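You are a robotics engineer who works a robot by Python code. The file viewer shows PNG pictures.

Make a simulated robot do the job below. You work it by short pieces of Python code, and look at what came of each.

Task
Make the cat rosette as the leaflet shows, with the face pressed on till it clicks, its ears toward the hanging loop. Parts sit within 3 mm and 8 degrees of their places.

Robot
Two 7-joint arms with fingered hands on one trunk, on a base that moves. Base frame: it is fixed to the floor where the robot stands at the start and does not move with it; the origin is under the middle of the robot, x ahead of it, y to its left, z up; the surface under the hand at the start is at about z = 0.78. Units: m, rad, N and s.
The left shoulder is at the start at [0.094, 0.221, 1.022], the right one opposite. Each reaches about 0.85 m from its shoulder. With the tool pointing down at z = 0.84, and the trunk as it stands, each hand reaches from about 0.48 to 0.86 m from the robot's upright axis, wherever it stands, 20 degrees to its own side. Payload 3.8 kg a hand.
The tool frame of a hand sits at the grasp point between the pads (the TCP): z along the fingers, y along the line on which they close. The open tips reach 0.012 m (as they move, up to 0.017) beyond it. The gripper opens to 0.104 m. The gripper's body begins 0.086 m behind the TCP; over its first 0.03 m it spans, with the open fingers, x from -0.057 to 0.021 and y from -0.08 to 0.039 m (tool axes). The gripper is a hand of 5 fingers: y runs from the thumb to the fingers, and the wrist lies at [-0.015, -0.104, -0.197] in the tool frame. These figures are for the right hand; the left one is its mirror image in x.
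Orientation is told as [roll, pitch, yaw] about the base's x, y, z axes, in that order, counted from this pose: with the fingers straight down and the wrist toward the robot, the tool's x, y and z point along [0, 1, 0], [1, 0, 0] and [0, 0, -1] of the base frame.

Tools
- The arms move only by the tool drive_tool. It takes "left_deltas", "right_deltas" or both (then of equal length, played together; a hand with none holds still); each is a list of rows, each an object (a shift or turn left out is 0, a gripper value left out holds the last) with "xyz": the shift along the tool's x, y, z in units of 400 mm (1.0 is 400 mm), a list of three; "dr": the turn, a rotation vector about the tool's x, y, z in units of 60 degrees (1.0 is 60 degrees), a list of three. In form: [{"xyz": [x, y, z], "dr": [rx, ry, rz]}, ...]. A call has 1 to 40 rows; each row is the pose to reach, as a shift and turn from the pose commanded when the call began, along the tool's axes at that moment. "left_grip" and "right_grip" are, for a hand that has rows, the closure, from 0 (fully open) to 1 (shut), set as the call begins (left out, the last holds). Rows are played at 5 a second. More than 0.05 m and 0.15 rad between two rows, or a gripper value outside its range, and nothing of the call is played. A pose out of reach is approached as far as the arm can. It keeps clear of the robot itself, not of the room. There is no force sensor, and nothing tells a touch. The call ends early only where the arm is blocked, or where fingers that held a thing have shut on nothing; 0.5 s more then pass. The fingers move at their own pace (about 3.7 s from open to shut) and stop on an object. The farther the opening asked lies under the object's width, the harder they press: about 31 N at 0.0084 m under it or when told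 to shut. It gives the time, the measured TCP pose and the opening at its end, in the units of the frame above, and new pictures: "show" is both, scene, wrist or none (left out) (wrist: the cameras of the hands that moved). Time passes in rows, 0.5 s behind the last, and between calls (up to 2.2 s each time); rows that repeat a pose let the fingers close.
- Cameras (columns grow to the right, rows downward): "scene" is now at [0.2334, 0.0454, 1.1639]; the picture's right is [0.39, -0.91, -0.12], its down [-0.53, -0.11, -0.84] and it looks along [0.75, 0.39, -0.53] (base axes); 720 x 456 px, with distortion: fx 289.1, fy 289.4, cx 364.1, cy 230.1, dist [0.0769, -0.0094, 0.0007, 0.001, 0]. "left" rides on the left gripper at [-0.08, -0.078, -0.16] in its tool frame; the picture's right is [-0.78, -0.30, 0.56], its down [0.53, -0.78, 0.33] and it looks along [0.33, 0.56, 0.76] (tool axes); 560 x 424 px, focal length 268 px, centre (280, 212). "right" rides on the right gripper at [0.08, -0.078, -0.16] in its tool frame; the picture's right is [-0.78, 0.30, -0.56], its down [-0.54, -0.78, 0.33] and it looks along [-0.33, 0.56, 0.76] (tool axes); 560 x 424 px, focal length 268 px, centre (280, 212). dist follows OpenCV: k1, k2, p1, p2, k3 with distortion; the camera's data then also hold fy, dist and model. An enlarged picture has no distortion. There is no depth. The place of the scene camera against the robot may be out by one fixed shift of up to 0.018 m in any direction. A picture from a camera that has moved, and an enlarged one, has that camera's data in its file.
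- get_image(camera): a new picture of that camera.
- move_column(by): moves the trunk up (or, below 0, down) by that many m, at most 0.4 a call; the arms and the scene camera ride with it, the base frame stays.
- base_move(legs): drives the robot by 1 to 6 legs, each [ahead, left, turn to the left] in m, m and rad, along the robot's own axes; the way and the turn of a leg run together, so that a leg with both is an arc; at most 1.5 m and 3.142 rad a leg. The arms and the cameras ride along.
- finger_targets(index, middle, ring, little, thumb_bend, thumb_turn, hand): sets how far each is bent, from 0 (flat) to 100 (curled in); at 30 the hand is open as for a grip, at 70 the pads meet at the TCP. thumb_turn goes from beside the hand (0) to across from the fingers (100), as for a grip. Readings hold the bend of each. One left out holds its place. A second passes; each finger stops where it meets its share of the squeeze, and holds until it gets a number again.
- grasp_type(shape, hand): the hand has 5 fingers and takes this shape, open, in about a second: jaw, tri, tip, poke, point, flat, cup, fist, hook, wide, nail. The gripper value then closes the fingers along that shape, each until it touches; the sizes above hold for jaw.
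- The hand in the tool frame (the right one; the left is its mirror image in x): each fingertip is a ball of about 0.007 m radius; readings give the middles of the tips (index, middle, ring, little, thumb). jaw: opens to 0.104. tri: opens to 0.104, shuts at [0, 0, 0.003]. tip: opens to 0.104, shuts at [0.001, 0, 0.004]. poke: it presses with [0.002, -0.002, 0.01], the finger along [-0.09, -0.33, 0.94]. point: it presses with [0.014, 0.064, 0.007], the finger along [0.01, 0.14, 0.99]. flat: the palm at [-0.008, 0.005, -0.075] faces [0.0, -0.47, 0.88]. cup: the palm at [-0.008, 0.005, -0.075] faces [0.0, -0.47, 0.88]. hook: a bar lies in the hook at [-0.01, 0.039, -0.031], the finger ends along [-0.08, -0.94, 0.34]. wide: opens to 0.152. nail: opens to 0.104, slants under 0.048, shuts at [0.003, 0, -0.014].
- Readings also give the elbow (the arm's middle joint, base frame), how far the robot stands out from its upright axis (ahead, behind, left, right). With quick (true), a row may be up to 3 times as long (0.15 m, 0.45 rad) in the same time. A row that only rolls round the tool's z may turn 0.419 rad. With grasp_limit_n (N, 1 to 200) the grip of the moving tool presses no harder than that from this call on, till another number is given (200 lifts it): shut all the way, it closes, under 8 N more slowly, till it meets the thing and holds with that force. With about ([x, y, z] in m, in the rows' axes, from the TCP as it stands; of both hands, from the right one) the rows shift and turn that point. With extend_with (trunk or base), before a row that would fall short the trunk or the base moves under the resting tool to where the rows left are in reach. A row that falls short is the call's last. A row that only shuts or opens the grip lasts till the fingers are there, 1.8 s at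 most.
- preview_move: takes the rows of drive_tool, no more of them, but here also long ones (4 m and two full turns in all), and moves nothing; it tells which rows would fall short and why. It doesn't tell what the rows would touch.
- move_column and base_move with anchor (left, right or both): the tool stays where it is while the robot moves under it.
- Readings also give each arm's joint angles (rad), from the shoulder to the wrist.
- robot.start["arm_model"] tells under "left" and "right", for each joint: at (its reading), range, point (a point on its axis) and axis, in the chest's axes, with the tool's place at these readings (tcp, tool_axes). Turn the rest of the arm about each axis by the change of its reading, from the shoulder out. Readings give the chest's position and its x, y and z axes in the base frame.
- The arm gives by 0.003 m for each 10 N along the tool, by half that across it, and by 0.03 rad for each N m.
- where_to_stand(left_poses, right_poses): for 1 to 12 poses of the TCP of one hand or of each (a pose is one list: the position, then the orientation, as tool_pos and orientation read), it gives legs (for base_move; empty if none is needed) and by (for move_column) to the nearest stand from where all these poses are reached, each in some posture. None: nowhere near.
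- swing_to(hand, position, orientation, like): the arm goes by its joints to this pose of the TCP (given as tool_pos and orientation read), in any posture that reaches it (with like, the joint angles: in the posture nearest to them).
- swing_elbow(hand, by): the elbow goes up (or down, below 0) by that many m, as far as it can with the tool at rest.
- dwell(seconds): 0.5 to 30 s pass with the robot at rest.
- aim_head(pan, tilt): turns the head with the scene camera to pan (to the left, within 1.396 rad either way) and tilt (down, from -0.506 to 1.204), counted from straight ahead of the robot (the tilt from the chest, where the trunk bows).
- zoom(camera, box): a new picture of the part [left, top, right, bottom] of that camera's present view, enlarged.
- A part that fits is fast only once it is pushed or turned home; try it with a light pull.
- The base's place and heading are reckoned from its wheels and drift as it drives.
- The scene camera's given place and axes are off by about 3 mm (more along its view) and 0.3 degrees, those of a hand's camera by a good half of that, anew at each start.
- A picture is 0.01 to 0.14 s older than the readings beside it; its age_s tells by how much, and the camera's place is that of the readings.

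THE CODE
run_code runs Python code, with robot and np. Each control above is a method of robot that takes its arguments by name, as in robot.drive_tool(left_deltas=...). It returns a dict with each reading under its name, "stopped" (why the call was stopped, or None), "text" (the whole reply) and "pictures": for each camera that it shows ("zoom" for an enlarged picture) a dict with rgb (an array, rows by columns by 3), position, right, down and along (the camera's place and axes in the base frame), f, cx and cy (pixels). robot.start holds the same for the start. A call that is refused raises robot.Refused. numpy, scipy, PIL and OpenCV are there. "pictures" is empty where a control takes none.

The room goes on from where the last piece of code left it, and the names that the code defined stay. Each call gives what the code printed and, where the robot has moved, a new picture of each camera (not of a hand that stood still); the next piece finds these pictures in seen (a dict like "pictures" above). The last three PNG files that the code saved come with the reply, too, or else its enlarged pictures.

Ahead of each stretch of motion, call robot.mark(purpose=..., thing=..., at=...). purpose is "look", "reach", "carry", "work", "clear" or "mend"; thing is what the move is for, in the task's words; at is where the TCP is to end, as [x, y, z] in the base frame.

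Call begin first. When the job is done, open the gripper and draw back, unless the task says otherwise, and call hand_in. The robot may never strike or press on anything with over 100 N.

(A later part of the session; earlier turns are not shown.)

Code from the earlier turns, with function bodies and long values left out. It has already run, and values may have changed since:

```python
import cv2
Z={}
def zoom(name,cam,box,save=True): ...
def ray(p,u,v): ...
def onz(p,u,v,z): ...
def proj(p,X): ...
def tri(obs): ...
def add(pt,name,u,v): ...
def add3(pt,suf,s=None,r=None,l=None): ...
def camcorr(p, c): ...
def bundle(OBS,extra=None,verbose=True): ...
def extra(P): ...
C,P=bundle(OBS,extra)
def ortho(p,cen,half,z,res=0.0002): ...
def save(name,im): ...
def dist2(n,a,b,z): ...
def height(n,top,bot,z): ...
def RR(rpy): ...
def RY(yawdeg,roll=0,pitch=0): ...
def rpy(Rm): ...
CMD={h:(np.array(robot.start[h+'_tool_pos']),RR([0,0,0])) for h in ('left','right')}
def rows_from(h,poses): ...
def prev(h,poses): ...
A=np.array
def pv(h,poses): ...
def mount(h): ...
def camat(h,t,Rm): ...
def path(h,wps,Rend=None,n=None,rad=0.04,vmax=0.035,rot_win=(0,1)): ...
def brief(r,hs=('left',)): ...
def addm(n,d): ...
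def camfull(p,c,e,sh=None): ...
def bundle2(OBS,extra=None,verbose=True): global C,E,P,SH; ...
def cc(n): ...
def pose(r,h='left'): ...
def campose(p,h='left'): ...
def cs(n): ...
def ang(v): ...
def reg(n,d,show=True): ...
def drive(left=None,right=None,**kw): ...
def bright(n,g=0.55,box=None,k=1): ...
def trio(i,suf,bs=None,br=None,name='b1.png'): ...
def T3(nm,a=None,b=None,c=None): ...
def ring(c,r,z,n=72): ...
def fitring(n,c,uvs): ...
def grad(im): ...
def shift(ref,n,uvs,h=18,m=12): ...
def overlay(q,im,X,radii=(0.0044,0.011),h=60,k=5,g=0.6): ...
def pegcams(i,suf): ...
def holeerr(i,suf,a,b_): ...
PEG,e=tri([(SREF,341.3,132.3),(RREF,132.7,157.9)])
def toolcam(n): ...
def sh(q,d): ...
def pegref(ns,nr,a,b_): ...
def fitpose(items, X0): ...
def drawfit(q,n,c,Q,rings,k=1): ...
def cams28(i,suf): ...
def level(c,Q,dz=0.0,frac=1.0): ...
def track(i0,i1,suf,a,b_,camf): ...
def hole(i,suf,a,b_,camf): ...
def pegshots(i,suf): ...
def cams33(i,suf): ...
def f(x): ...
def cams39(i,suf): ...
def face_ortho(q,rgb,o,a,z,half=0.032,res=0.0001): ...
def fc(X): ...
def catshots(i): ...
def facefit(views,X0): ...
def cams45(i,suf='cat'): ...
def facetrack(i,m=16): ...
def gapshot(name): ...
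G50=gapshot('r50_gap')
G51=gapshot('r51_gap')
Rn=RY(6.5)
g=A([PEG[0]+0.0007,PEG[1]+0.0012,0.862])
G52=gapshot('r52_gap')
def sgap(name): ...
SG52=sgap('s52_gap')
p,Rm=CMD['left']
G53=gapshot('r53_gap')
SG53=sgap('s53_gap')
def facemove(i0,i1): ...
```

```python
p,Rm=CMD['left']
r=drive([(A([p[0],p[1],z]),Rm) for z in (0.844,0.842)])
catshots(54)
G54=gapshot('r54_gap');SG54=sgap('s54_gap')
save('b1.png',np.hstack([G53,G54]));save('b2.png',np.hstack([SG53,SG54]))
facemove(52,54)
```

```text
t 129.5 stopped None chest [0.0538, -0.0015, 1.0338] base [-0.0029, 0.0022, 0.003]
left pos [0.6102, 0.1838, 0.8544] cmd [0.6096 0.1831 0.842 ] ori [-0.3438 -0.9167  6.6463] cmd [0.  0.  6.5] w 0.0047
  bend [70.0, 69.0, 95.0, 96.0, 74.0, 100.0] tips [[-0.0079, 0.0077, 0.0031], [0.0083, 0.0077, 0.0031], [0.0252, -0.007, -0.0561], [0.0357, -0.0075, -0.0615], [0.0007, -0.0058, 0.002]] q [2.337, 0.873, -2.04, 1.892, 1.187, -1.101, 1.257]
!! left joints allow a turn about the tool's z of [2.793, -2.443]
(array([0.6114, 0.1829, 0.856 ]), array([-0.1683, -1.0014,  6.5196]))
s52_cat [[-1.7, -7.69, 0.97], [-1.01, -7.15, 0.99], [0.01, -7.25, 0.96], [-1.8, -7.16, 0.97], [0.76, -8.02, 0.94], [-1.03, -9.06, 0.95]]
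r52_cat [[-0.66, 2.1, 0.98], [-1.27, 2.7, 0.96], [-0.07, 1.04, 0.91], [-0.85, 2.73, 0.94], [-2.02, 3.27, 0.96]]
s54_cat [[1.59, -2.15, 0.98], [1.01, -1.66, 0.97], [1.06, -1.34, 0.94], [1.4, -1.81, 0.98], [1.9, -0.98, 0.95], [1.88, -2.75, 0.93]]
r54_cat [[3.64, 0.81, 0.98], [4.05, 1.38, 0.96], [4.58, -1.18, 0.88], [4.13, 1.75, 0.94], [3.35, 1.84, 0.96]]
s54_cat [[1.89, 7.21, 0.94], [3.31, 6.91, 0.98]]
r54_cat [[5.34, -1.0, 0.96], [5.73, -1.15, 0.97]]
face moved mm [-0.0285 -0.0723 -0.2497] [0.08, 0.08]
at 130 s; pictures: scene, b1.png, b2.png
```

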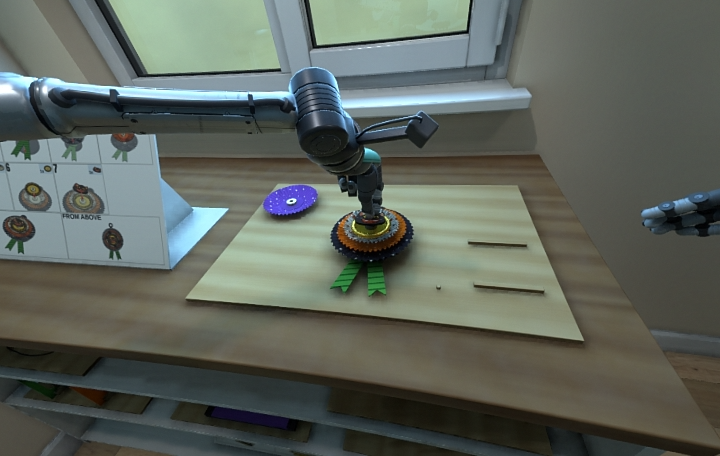

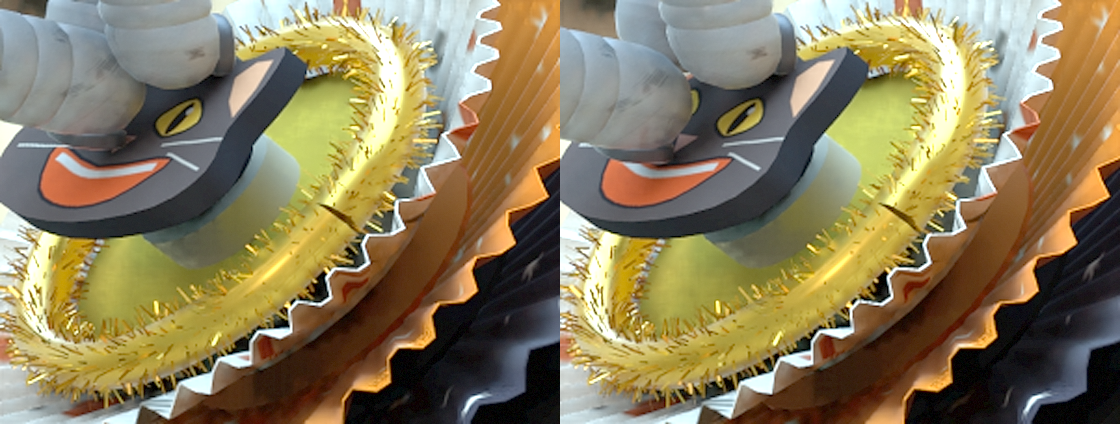

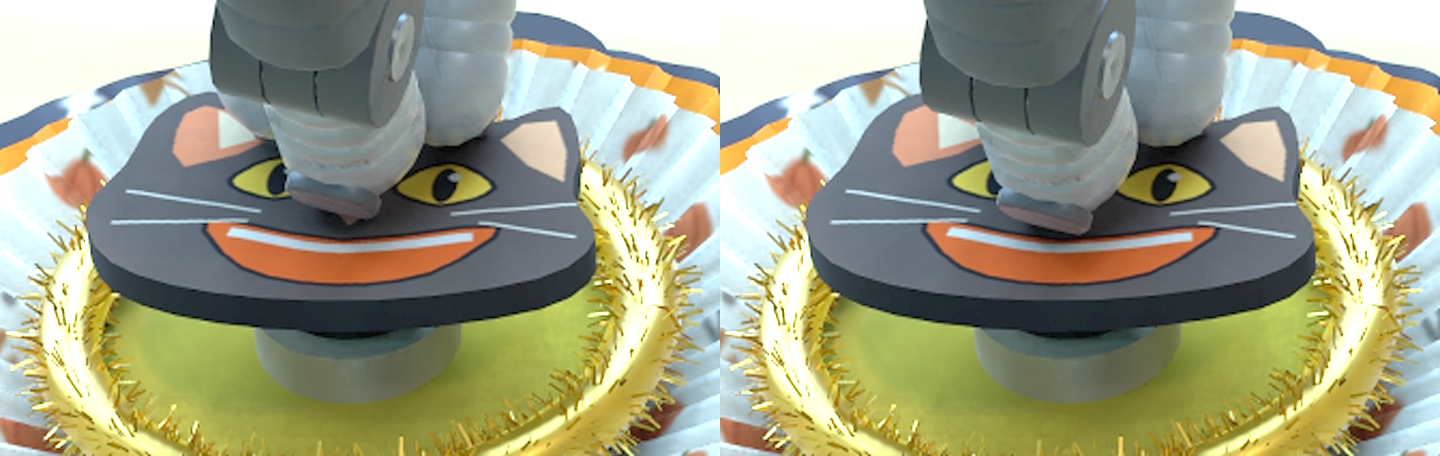

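```python
p,Rm=CMD['left']
r=drive([(A([p[0],p[1],z]),Rm) for z in (0.848,0.856,0.861)])
g=A([0.6090,0.1818,0.8455]);Rn=RY(6.5,-1.0,0)
robot.mark(purpose='work',thing='cat face',at=list(map(float,g)))
r=drive([(g+[0,0,0.0155],Rn)],left_grip=0.6)
r=drive(path('left',[g],n=4))
catshots(55)
facemove(52,55)
save('b1.png',np.hstack([bright('s55_cat',0.7,box=[200,30,480,242],k=2),bright('r55_cat',0.7,box=[0,50,280,262],k=2),bright('l55_cat',0.7)]))
```

```text
t 130.8 stopped None chest [0.0561, -0.0003, 1.0341] base [-0.0029, 0.0022, 0.003]
left pos [0.6087, 0.1825, 0.863] cmd [0.6096 0.1831 0.861 ] ori [0.     0.0573 6.7609] cmd [0.  0.  6.5] w 0.0016
  bend [67.0, 68.0, 95.0, 96.0, 69.0, 100.0] tips [[-0.0084, 0.0087, 0.0052], [0.0081, 0.009, 0.0029], [0.0252, -0.007, -0.0561], [0.0357, -0.0075, -0.0615], [-0.0001, -0.0098, 0.0031]] q [2.347, 0.876, -2.021, 1.89, 1.222, -1.129, 1.23]
!! left joints allow a turn about the tool's z of [2.793, -2.443]
t 131.5 stopped None chest [0.0561, -0.0002, 1.0341] base [-0.0029, 0.0022, 0.003]
left pos [0.6068, 0.1833, 0.8618] cmd [0.609  0.1818 0.861 ] ori [-0.7448 -0.1146  6.7036] cmd [-1.   0.   6.5] w 0.0326
  bend [55.0, 55.0, 95.0, 96.0, 56.0, 100.0] tips [[-0.0086, 0.0268, 0.0038], [0.0074, 0.0271, 0.0041], [0.0252, -0.007, -0.0561], [0.0357, -0.0075, -0.0615], [0.0001, -0.0274, 0.0027]] q [2.346, 0.885, -2.019, 1.899, 1.218, -1.121, 1.237]
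!! left joints allow a turn about the tool's z of [2.793, -2.443]
t 132.8 stopped None chest [0.0562, -0.0003, 1.0341] base [-0.0029, 0.0022, 0.003]
left pos [0.6093, 0.1822, 0.8462] cmd [0.609  0.1818 0.8455] ori [-0.7448  0.      6.7036] cmd [-1.   0.   6.5] w 0.0382
  bend [54.0, 54.0, 95.0, 96.0, 55.0, 100.0] tips [[-0.0086, 0.0268, 0.0038], [0.0081, 0.0277, 0.0036], [0.0252, -0.007, -0.0561], [0.0357, -0.0075, -0.0615], [0.0001, -0.0292, 0.0029]] q [2.314, 0.883, -2.028, 1.899, 1.183, -1.101, 1.258]
!! left joints allow a turn about the tool's z of [2.793, -2.443]
(array([0.6089, 0.1824, 0.8463]), array([-0.661 ,  0.0308,  6.6813]))
s52_cat [[-1.7, -7.69, 0.97], [-1.01, -7.15, 0.99], [0.01, -7.25, 0.96], [-1.8, -7.16, 0.97], [0.76, -8.02, 0.94], [-1.03, -9.06, 0.95]]
r52_cat [[-0.66, 2.1, 0.98], [-1.27, 2.7, 0.96], [-0.07, 1.04, 0.91], [-0.85, 2.73, 0.94], [-2.02, 3.27, 0.96]]
s55_cat [[-0.72, -3.08, 0.99], [-0.42, -2.36, 0.96], [0.28, -2.38, 0.93], [-0.34, -2.85, 0.95], [1.23, -2.73, 0.94], [0.06, -4.33, 0.93], [-3.91, -1.26, 0.31]]
r55_cat [[-0.15, 1.97, 0.99], [-1.11, 3.17, 0.96], [-0.16, 1.43, 0.87], [-0.63, 3.17, 0.94], [-2.36, 3.76, 0.96]]
s55_cat [[0.87, 5.07, 0.96], [0.55, 5.04, 0.79]]
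r55_cat [[1.04, 0.15, 0.96], [0.07, 0.43, 0.92]]
face moved mm [ 0.0887  0.0722 -0.1407] [0.03, 0.03]
at 133 s; pictures: scene, left, b1.png
```

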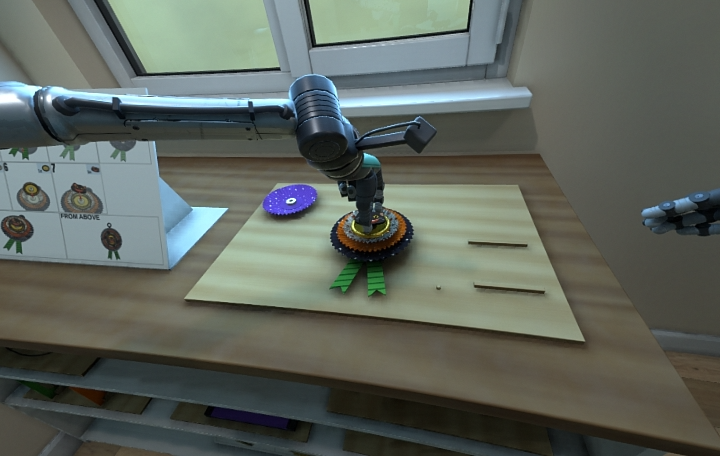

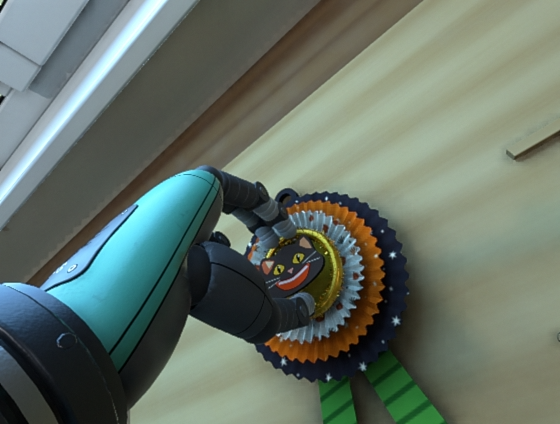

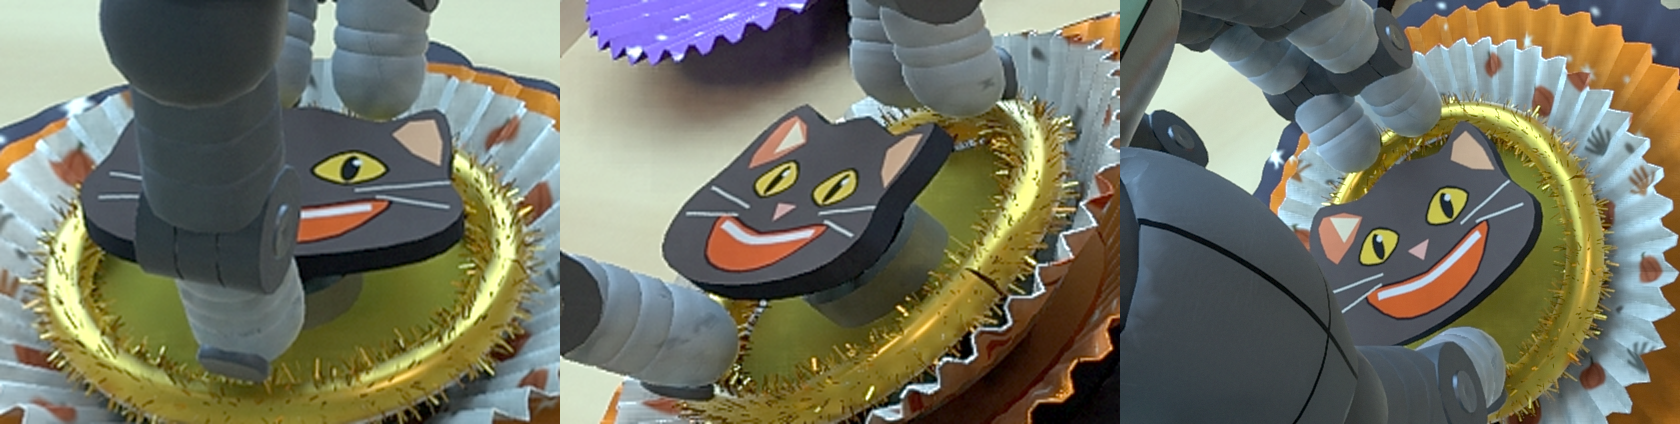

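```python
p,Rm=CMD['left']
d=onz(toolcam('l55_cat'),300,250,0.0013)-onz(toolcam('l49_cat'),292.5,246.5,0.0013);d=Rm@d;d[2]=0;print(d)
g=p+np.clip(d*0.8,-0.001,0.001)
r=drive([(g,Rm)]*5,left_grip=0.9,grasp_limit_n=6)
catshots(56);zoom('s56_wide','scene',[320,190,470,310]);zoom('r56_wide','right',[40,150,190,290]);G56=gapshot('r56_gap')
r=drive([(g+[0,0,z],Rm) for z in (0.001,0.0022,0.0033)])
catshots(57);zoom('s57_wide','scene',[320,190,470,310]);zoom('r57_wide','right',[40,150,190,290]);G57=gapshot('r57_gap')
facemove(56,57)
print('purple (still) / loop / black star / face');shift('r56_cat','r57_cat',[(50,62),(398,46),(315,216),(120,160)],h=16,m=14)
save('b1.png',np.vstack([np.hstack([G56,G57]),np.hstack([bright('r56_cat',0.6),bright('r57_cat',0.6)])]))
```

```text
[-0.0013 -0.0015  0.    ]
t 134.3 stopped None chest [0.0562, -0.0002, 1.0341] base [-0.0029, 0.0022, 0.003]
left pos [0.607, 0.1824, 0.8474] cmd [0.608  0.1808 0.8455] ori [-0.7448 -0.1146  6.7036] cmd [-1.   0.   6.5] w 0.026
  bend [59.0, 59.0, 100.0, 100.0, 60.0, 100.0] tips [[-0.0081, 0.0198, 0.0039], [0.0082, 0.0214, 0.0046], [0.0231, -0.0069, -0.0624], [0.0356, -0.0085, -0.0677], [0.0001, -0.0215, 0.0032]] q [2.313, 0.885, -2.028, 1.902, 1.182, -1.101, 1.262]
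!! left joints allow a turn about the tool's z of [2.793, -2.443]
(array([0.6081, 0.1821, 0.8447]), array([-0.7878, -0.0618,  6.616 ]))
t 135.4 stopped None chest [0.0561, -0.0002, 1.0341] base [-0.0029, 0.0022, 0.003]
left pos [0.6084, 0.1825, 0.8495] cmd [0.608  0.1808 0.8488] ori [-0.7448 -0.1146  6.7036] cmd [-1.   0.   6.5] w 0.026
  bend [59.0, 59.0, 100.0, 100.0, 60.0, 100.0] tips [[-0.0081, 0.0198, 0.0039], [0.0082, 0.0214, 0.0046], [0.0249, -0.0044, -0.0653], [0.0374, -0.0067, -0.0706], [0.0008, -0.0206, 0.003]] q [2.316, 0.883, -2.023, 1.899, 1.189, -1.107, 1.257]
!! left joints allow a turn about the tool's z of [2.793, -2.618]
(array([0.6094, 0.1812, 0.8499]), array([-0.7035, -0.0202,  6.5966]))
s56_cat [[1.02, -5.7, 0.98], [2.31, -6.43, 0.96], [2.39, -7.05, 0.94], [1.98, -6.0, 0.98], [0.9, -6.9, 0.94], [-0.2, -6.71, 0.92], [1.98, -9.26, 0.29]]
r56_cat [[-1.03, -1.01, 1.0], [1.96, -1.94, 0.96], [-0.65, 0.88, 0.92], [0.59, -0.85, 0.94], [1.76, -1.08, 0.97]]
s57_cat [[14.26, 14.95, 0.53]]
r57_cat [[-4.43, -8.27, 0.97], [-7.92, -7.8, 0.96], [-0.65, 0.6, 0.8], [-6.09, -8.6, 0.93], [-10.55, -8.06, 0.96]]
s57_cat []
Traceback (most recent call last):
  File "code100", line 9, in <module>
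    facemove(56,57)
    ~~~~~~~~^^^^^^^
  File "code97", line 14, in facemove
    da=shift(f's{i0}_cat',f's{i1}_cat',[(410,125),(262,125)],h=16,m=12);db=shift(f'r{i0}_cat',f'r{i1}_cat',[(120,172),(150,162)],h=12,m=12)
  File "code50", line 14, in shift
    out=A(out);print(n,out.round(2).tolist());return out[out[:,2]>0.6,:2].mean(0)
                                                         ~~~^^^^^
IndexError: too many indices for array: array is 1-dimensional, but 2 were indexed
at 135 s; pictures: scene, left, 561_zoom.png, 562_zoom.png, 563_zoom.png
```

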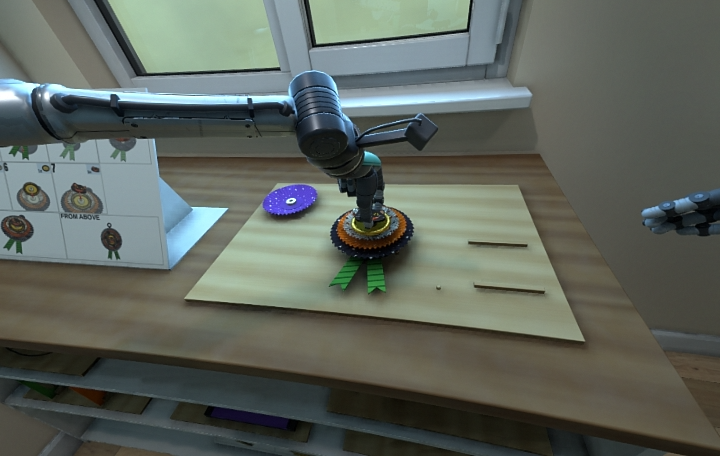

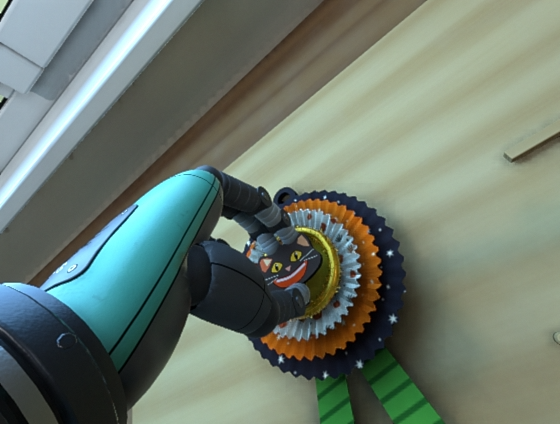

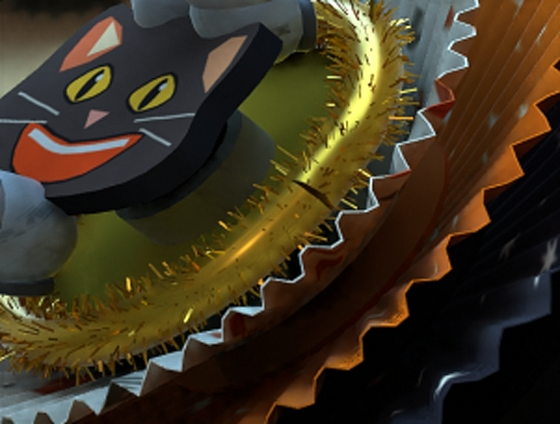

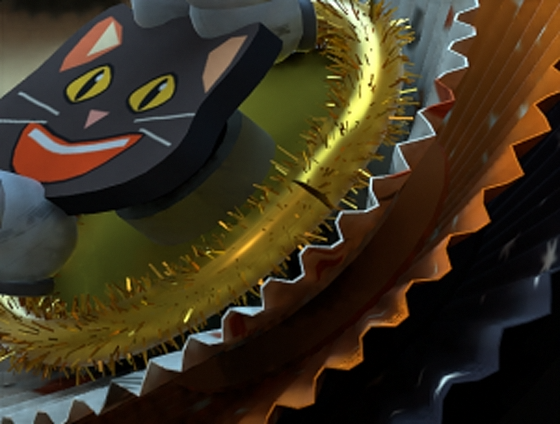

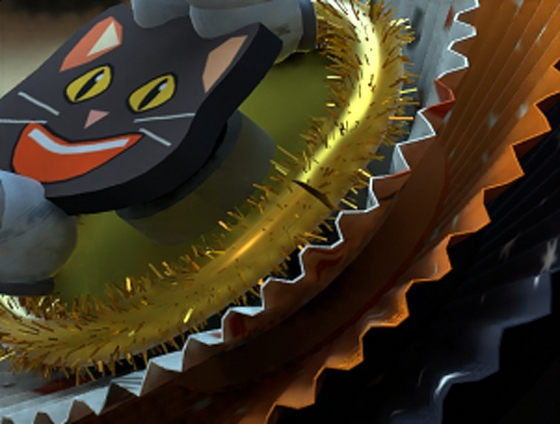

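```python
print('purple (still) / loop / black star / face');shift('r56_cat','r57_cat',[(50,62),(398,46),(315,216),(120,160)],h=16,m=20)
r=drive([(g+[0,0,z],Rm) for z in (0.002,0.0005,-0.0005)])
robot.mark(purpose='clear',thing='cat rosette',at=[0.50,0.31,0.98])
r=drive([CMD['left']],left_grip=0.6)
p,Rm=CMD['left']
pl=path('left',[[p[0],p[1],0.91],[0.50,0.31,0.98]],RY(-10),n=13,rad=0.03,rot_win=(0.25,1))
t=pv('left',pl);print(t)
assert t.startswith('every') and r['left_width']>0.032
r=drive(pl)
zoom('s58_cat','scene',[335,198,412,272]);zoom('r58_cat','right',[80,148,175,230]);zoom('s58_wide','scene',[300,190,450,310])
```

```text
purple (still) / loop / black star / face
r57_cat [[-0.09, -0.09, 1.0], [-3.41, -7.27, 0.98], [-9.86, -5.78, 0.89], [-9.75, -9.13, 0.96]]
t 136.4 stopped None chest [0.0562, -0.0003, 1.0341] base [-0.0029, 0.0022, 0.003]
left pos [0.6064, 0.18, 0.8472] cmd [0.608  0.1808 0.845 ] ori [-0.7448 -0.1146  6.7036] cmd [-1.   0.   6.5] w 0.026
  bend [59.0, 59.0, 100.0, 100.0, 60.0, 100.0] tips [[-0.0081, 0.0198, 0.0039], [0.0082, 0.0214, 0.0046], [0.0249, -0.0044, -0.0653], [0.0374, -0.0067, -0.0706], [0.0008, -0.0206, 0.003]] q [2.311, 0.885, -2.026, 1.906, 1.178, -1.103, 1.264]
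!! left joints allow a turn about the tool's z of [2.793, -2.443]
t 137.9 stopped None chest [0.0561, -0.0002, 1.0341] base [-0.0029, 0.0022, 0.003]
left pos [0.6064, 0.1802, 0.8474] cmd [0.608  0.1808 0.845 ] ori [-0.7448 -0.1146  6.7036] cmd [-1.   0.   6.5] w 0.0409
  bend [53.0, 54.0, 96.0, 98.0, 54.0, 100.0] tips [[-0.0089, 0.0281, 0.0048], [0.0095, 0.0285, 0.0044], [0.0246, -0.0069, -0.0572], [0.0371, -0.0087, -0.0644], [0.0001, -0.0291, 0.0033]] q [2.311, 0.887, -2.025, 1.906, 1.178, -1.103, 1.264]
!! left joints allow a turn about the tool's z of [2.793, -2.443]
every row is in reach
t 141.0 stopped None chest [0.0567, 0.0, 1.0329] base [-0.0029, 0.0022, 0.003]
left pos [0.4991, 0.3117, 0.9813] cmd [0.5  0.31 0.98] ori [-0.0573  0.1719 -9.7976] cmd [  0.   0. -10.] w 0.0412
  bend [53.0, 54.0, 95.0, 96.0, 54.0, 100.0] tips [[-0.0089, 0.0281, 0.0048], [0.0095, 0.0285, 0.0044], [0.0255, -0.0073, -0.0564], [0.0364, -0.0086, -0.0625], [0.0001, -0.0291, 0.0033]] q [2.613, 1.468, -1.843, 2.087, 1.581, -1.361, 0.469]
!! left joints allow a turn about the tool's z of [2.443, -2.618]
at 141 s; pictures: scene, left, 569_zoom.png, 570_zoom.png, 571_zoom.png
```

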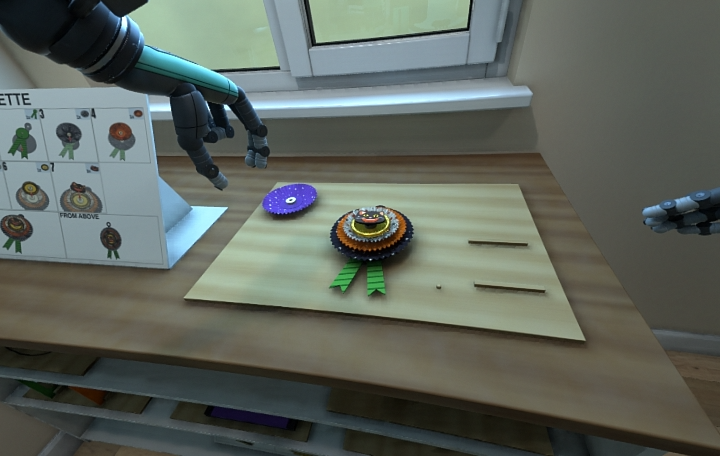

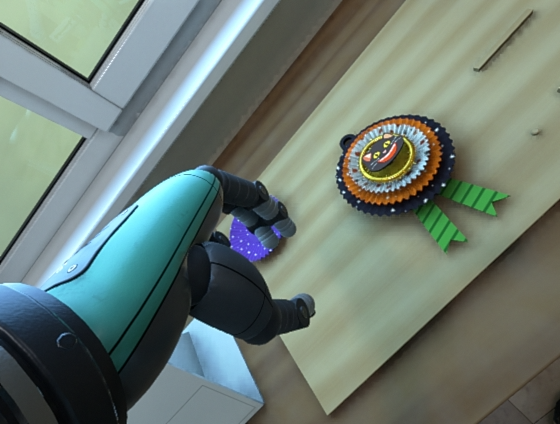

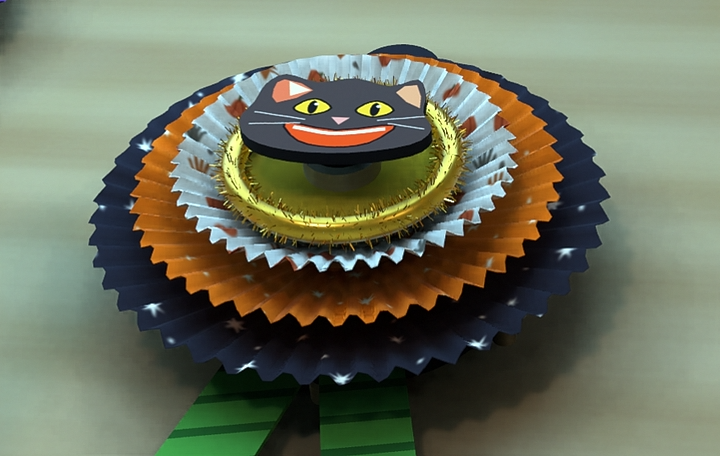

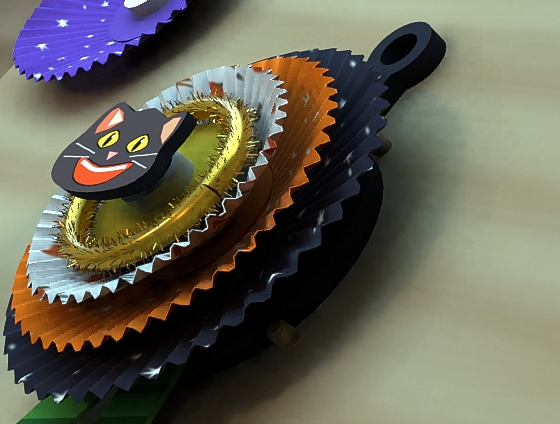

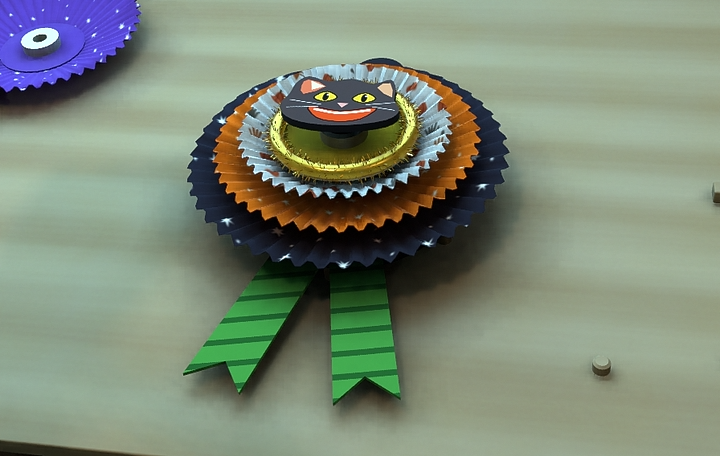

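```python
facemove(55,58)
s,rr=cams45(58)
c,Q=facefit([(s,{'nose':(339.5,120),'Lu':(255,112),'Ll':(249.5,123),'Rl':(424.5,128.5),'earL':(309.5,89),'earR':(396,93)}),(rr,{'nose':(110.7,155),'Lu':(73.5,143),'Ll':(62,156),'Rl':(147,167),'earR':(163,126)})],PEG+[0,0,0.005])
print('loop heading',ang(onz(rr,398.7,47.7,P['loop'][2])-c))
q=cs('s58_wide');tl=np.mean([onz(q,u,v,0.7975) for u,v in [(182,374),(238.5,391),(333,403),(400,397)]],0)
print('ribbon heading',ang(onz(q,344,102,0.8446)-tl))
zoom('l58_top','left',[325,100,520,260]);l=cc('l58_top')
save('b1.png',np.hstack([Z['l58_top']['rgb'],cv2.resize(face_ortho(l,Z['l58_top']['rgb'],PEG,np.radians(6.5),0.8446,0.05,0.0002),(424,424))]))
```

```text
s55_cat [[-0.72, -3.08, 0.99], [-0.42, -2.36, 0.96], [0.28, -2.38, 0.93], [-0.34, -2.85, 0.95], [1.23, -2.73, 0.94], [0.06, -4.33, 0.93], [-3.91, -1.26, 0.31]]
r55_cat [[-0.15, 1.97, 0.99], [-1.11, 3.17, 0.96], [-0.16, 1.43, 0.87], [-0.63, 3.17, 0.94], [-2.36, 3.76, 0.96]]
s58_cat [[-2.27, -8.28, 0.98], [-2.31, -6.79, 0.98], [-1.01, -6.29, 0.96], [-2.95, -7.27, 0.97], [0.89, -7.11, 0.97], [-0.39, -9.16, 0.89]]
r58_cat [[0.63, 1.8, 0.98], [-1.79, 4.12, 0.96], [0.18, 1.14, 0.89], [-0.44, 3.29, 0.93], [-2.79, 4.2, 0.97]]
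s58_cat [[-0.45, -4.76, 0.9], [-0.53, -5.11, 0.79]]
r58_cat [[-0.23, -0.08, 0.99], [0.03, 0.06, 0.98]]
face moved mm [-0.0045 -0.2696  0.1817] [0.0, 0.0]
s58_cat [[-2.27, -8.28, 0.98], [-2.31, -6.79, 0.98], [-1.01, -6.29, 0.96], [-2.95, -7.27, 0.97], [0.89, -7.11, 0.97], [-0.39, -9.16, 0.89]]
r58_cat [[0.63, 1.8, 0.98], [-1.79, 4.12, 0.96], [0.18, 1.14, 0.89], [-0.44, 3.29, 0.93], [-2.79, 4.2, 0.97]]
face top centre [0.6089 0.1816 0.8449] rel peg [ 0.0377 -0.3423  5.6386] rpy [ 0.5309 -0.0446  7.1069] rms 0.5 socket mouth [ 0.0332 -0.2308 -6.3609]
loop heading 6.704069525770869
ribbon heading 5.199388179816663
at 141 s; pictures: b1.png
```

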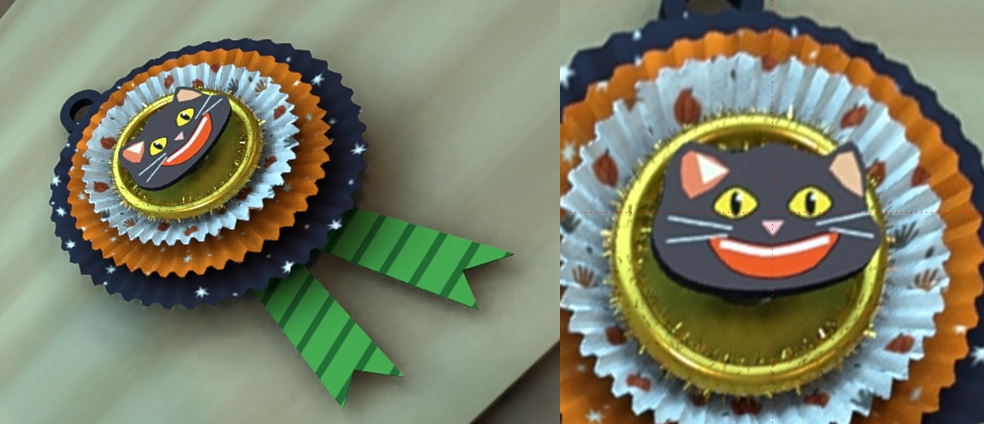

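```python
robot.mark(purpose='clear',thing='cat rosette',at=[0.50,0.31,0.98])
r=drive([CMD['left']],left_grip=0.0,grasp_limit_n=200)
```

```text
t 142.2 stopped None chest [0.0567, 0.0, 1.0329] base [-0.0029, 0.0022, 0.003]
left pos [0.4992, 0.3115, 0.9811] cmd [0.5  0.31 0.98] ori [-0.0573  0.2865 -9.7976] cmd [  0.   0. -10.] w 0.104
  bend [30.0, 30.0, 95.0, 96.0, 30.0, 97.0] tips [[-0.0095, 0.0572, 0.0027], [0.0097, 0.0592, 0.0035], [0.0255, -0.0073, -0.0564], [0.0364, -0.0086, -0.0625], [-0.0001, -0.0603, 0.0006]] q [2.611, 1.466, -1.843, 2.087, 1.581, -1.361, 0.471]
!! left joints allow a turn about the tool's z of [2.443, -2.618]
at 142 s; pictures: scene, left
```

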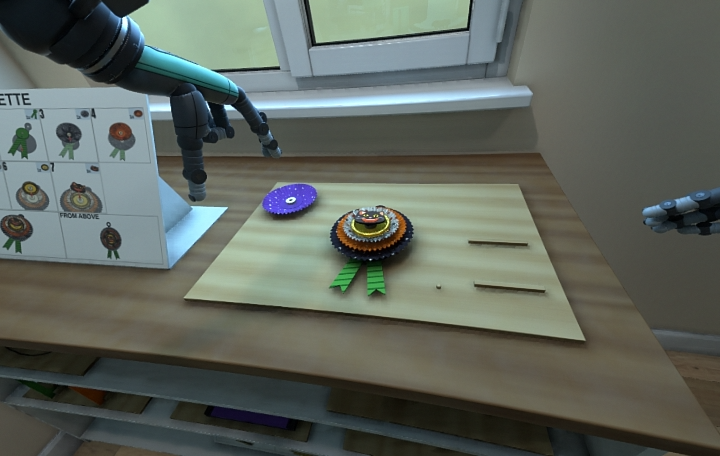

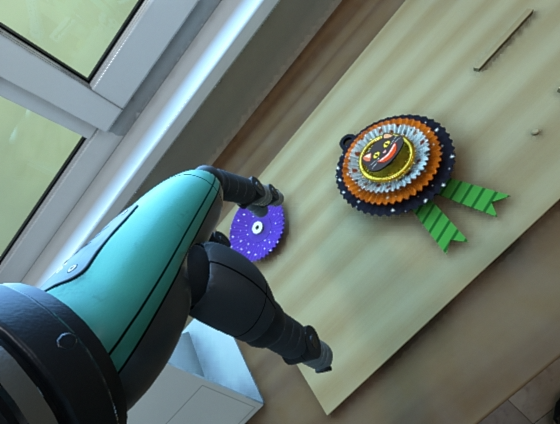

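Request:
hand_in()

```text
Handed in.
```

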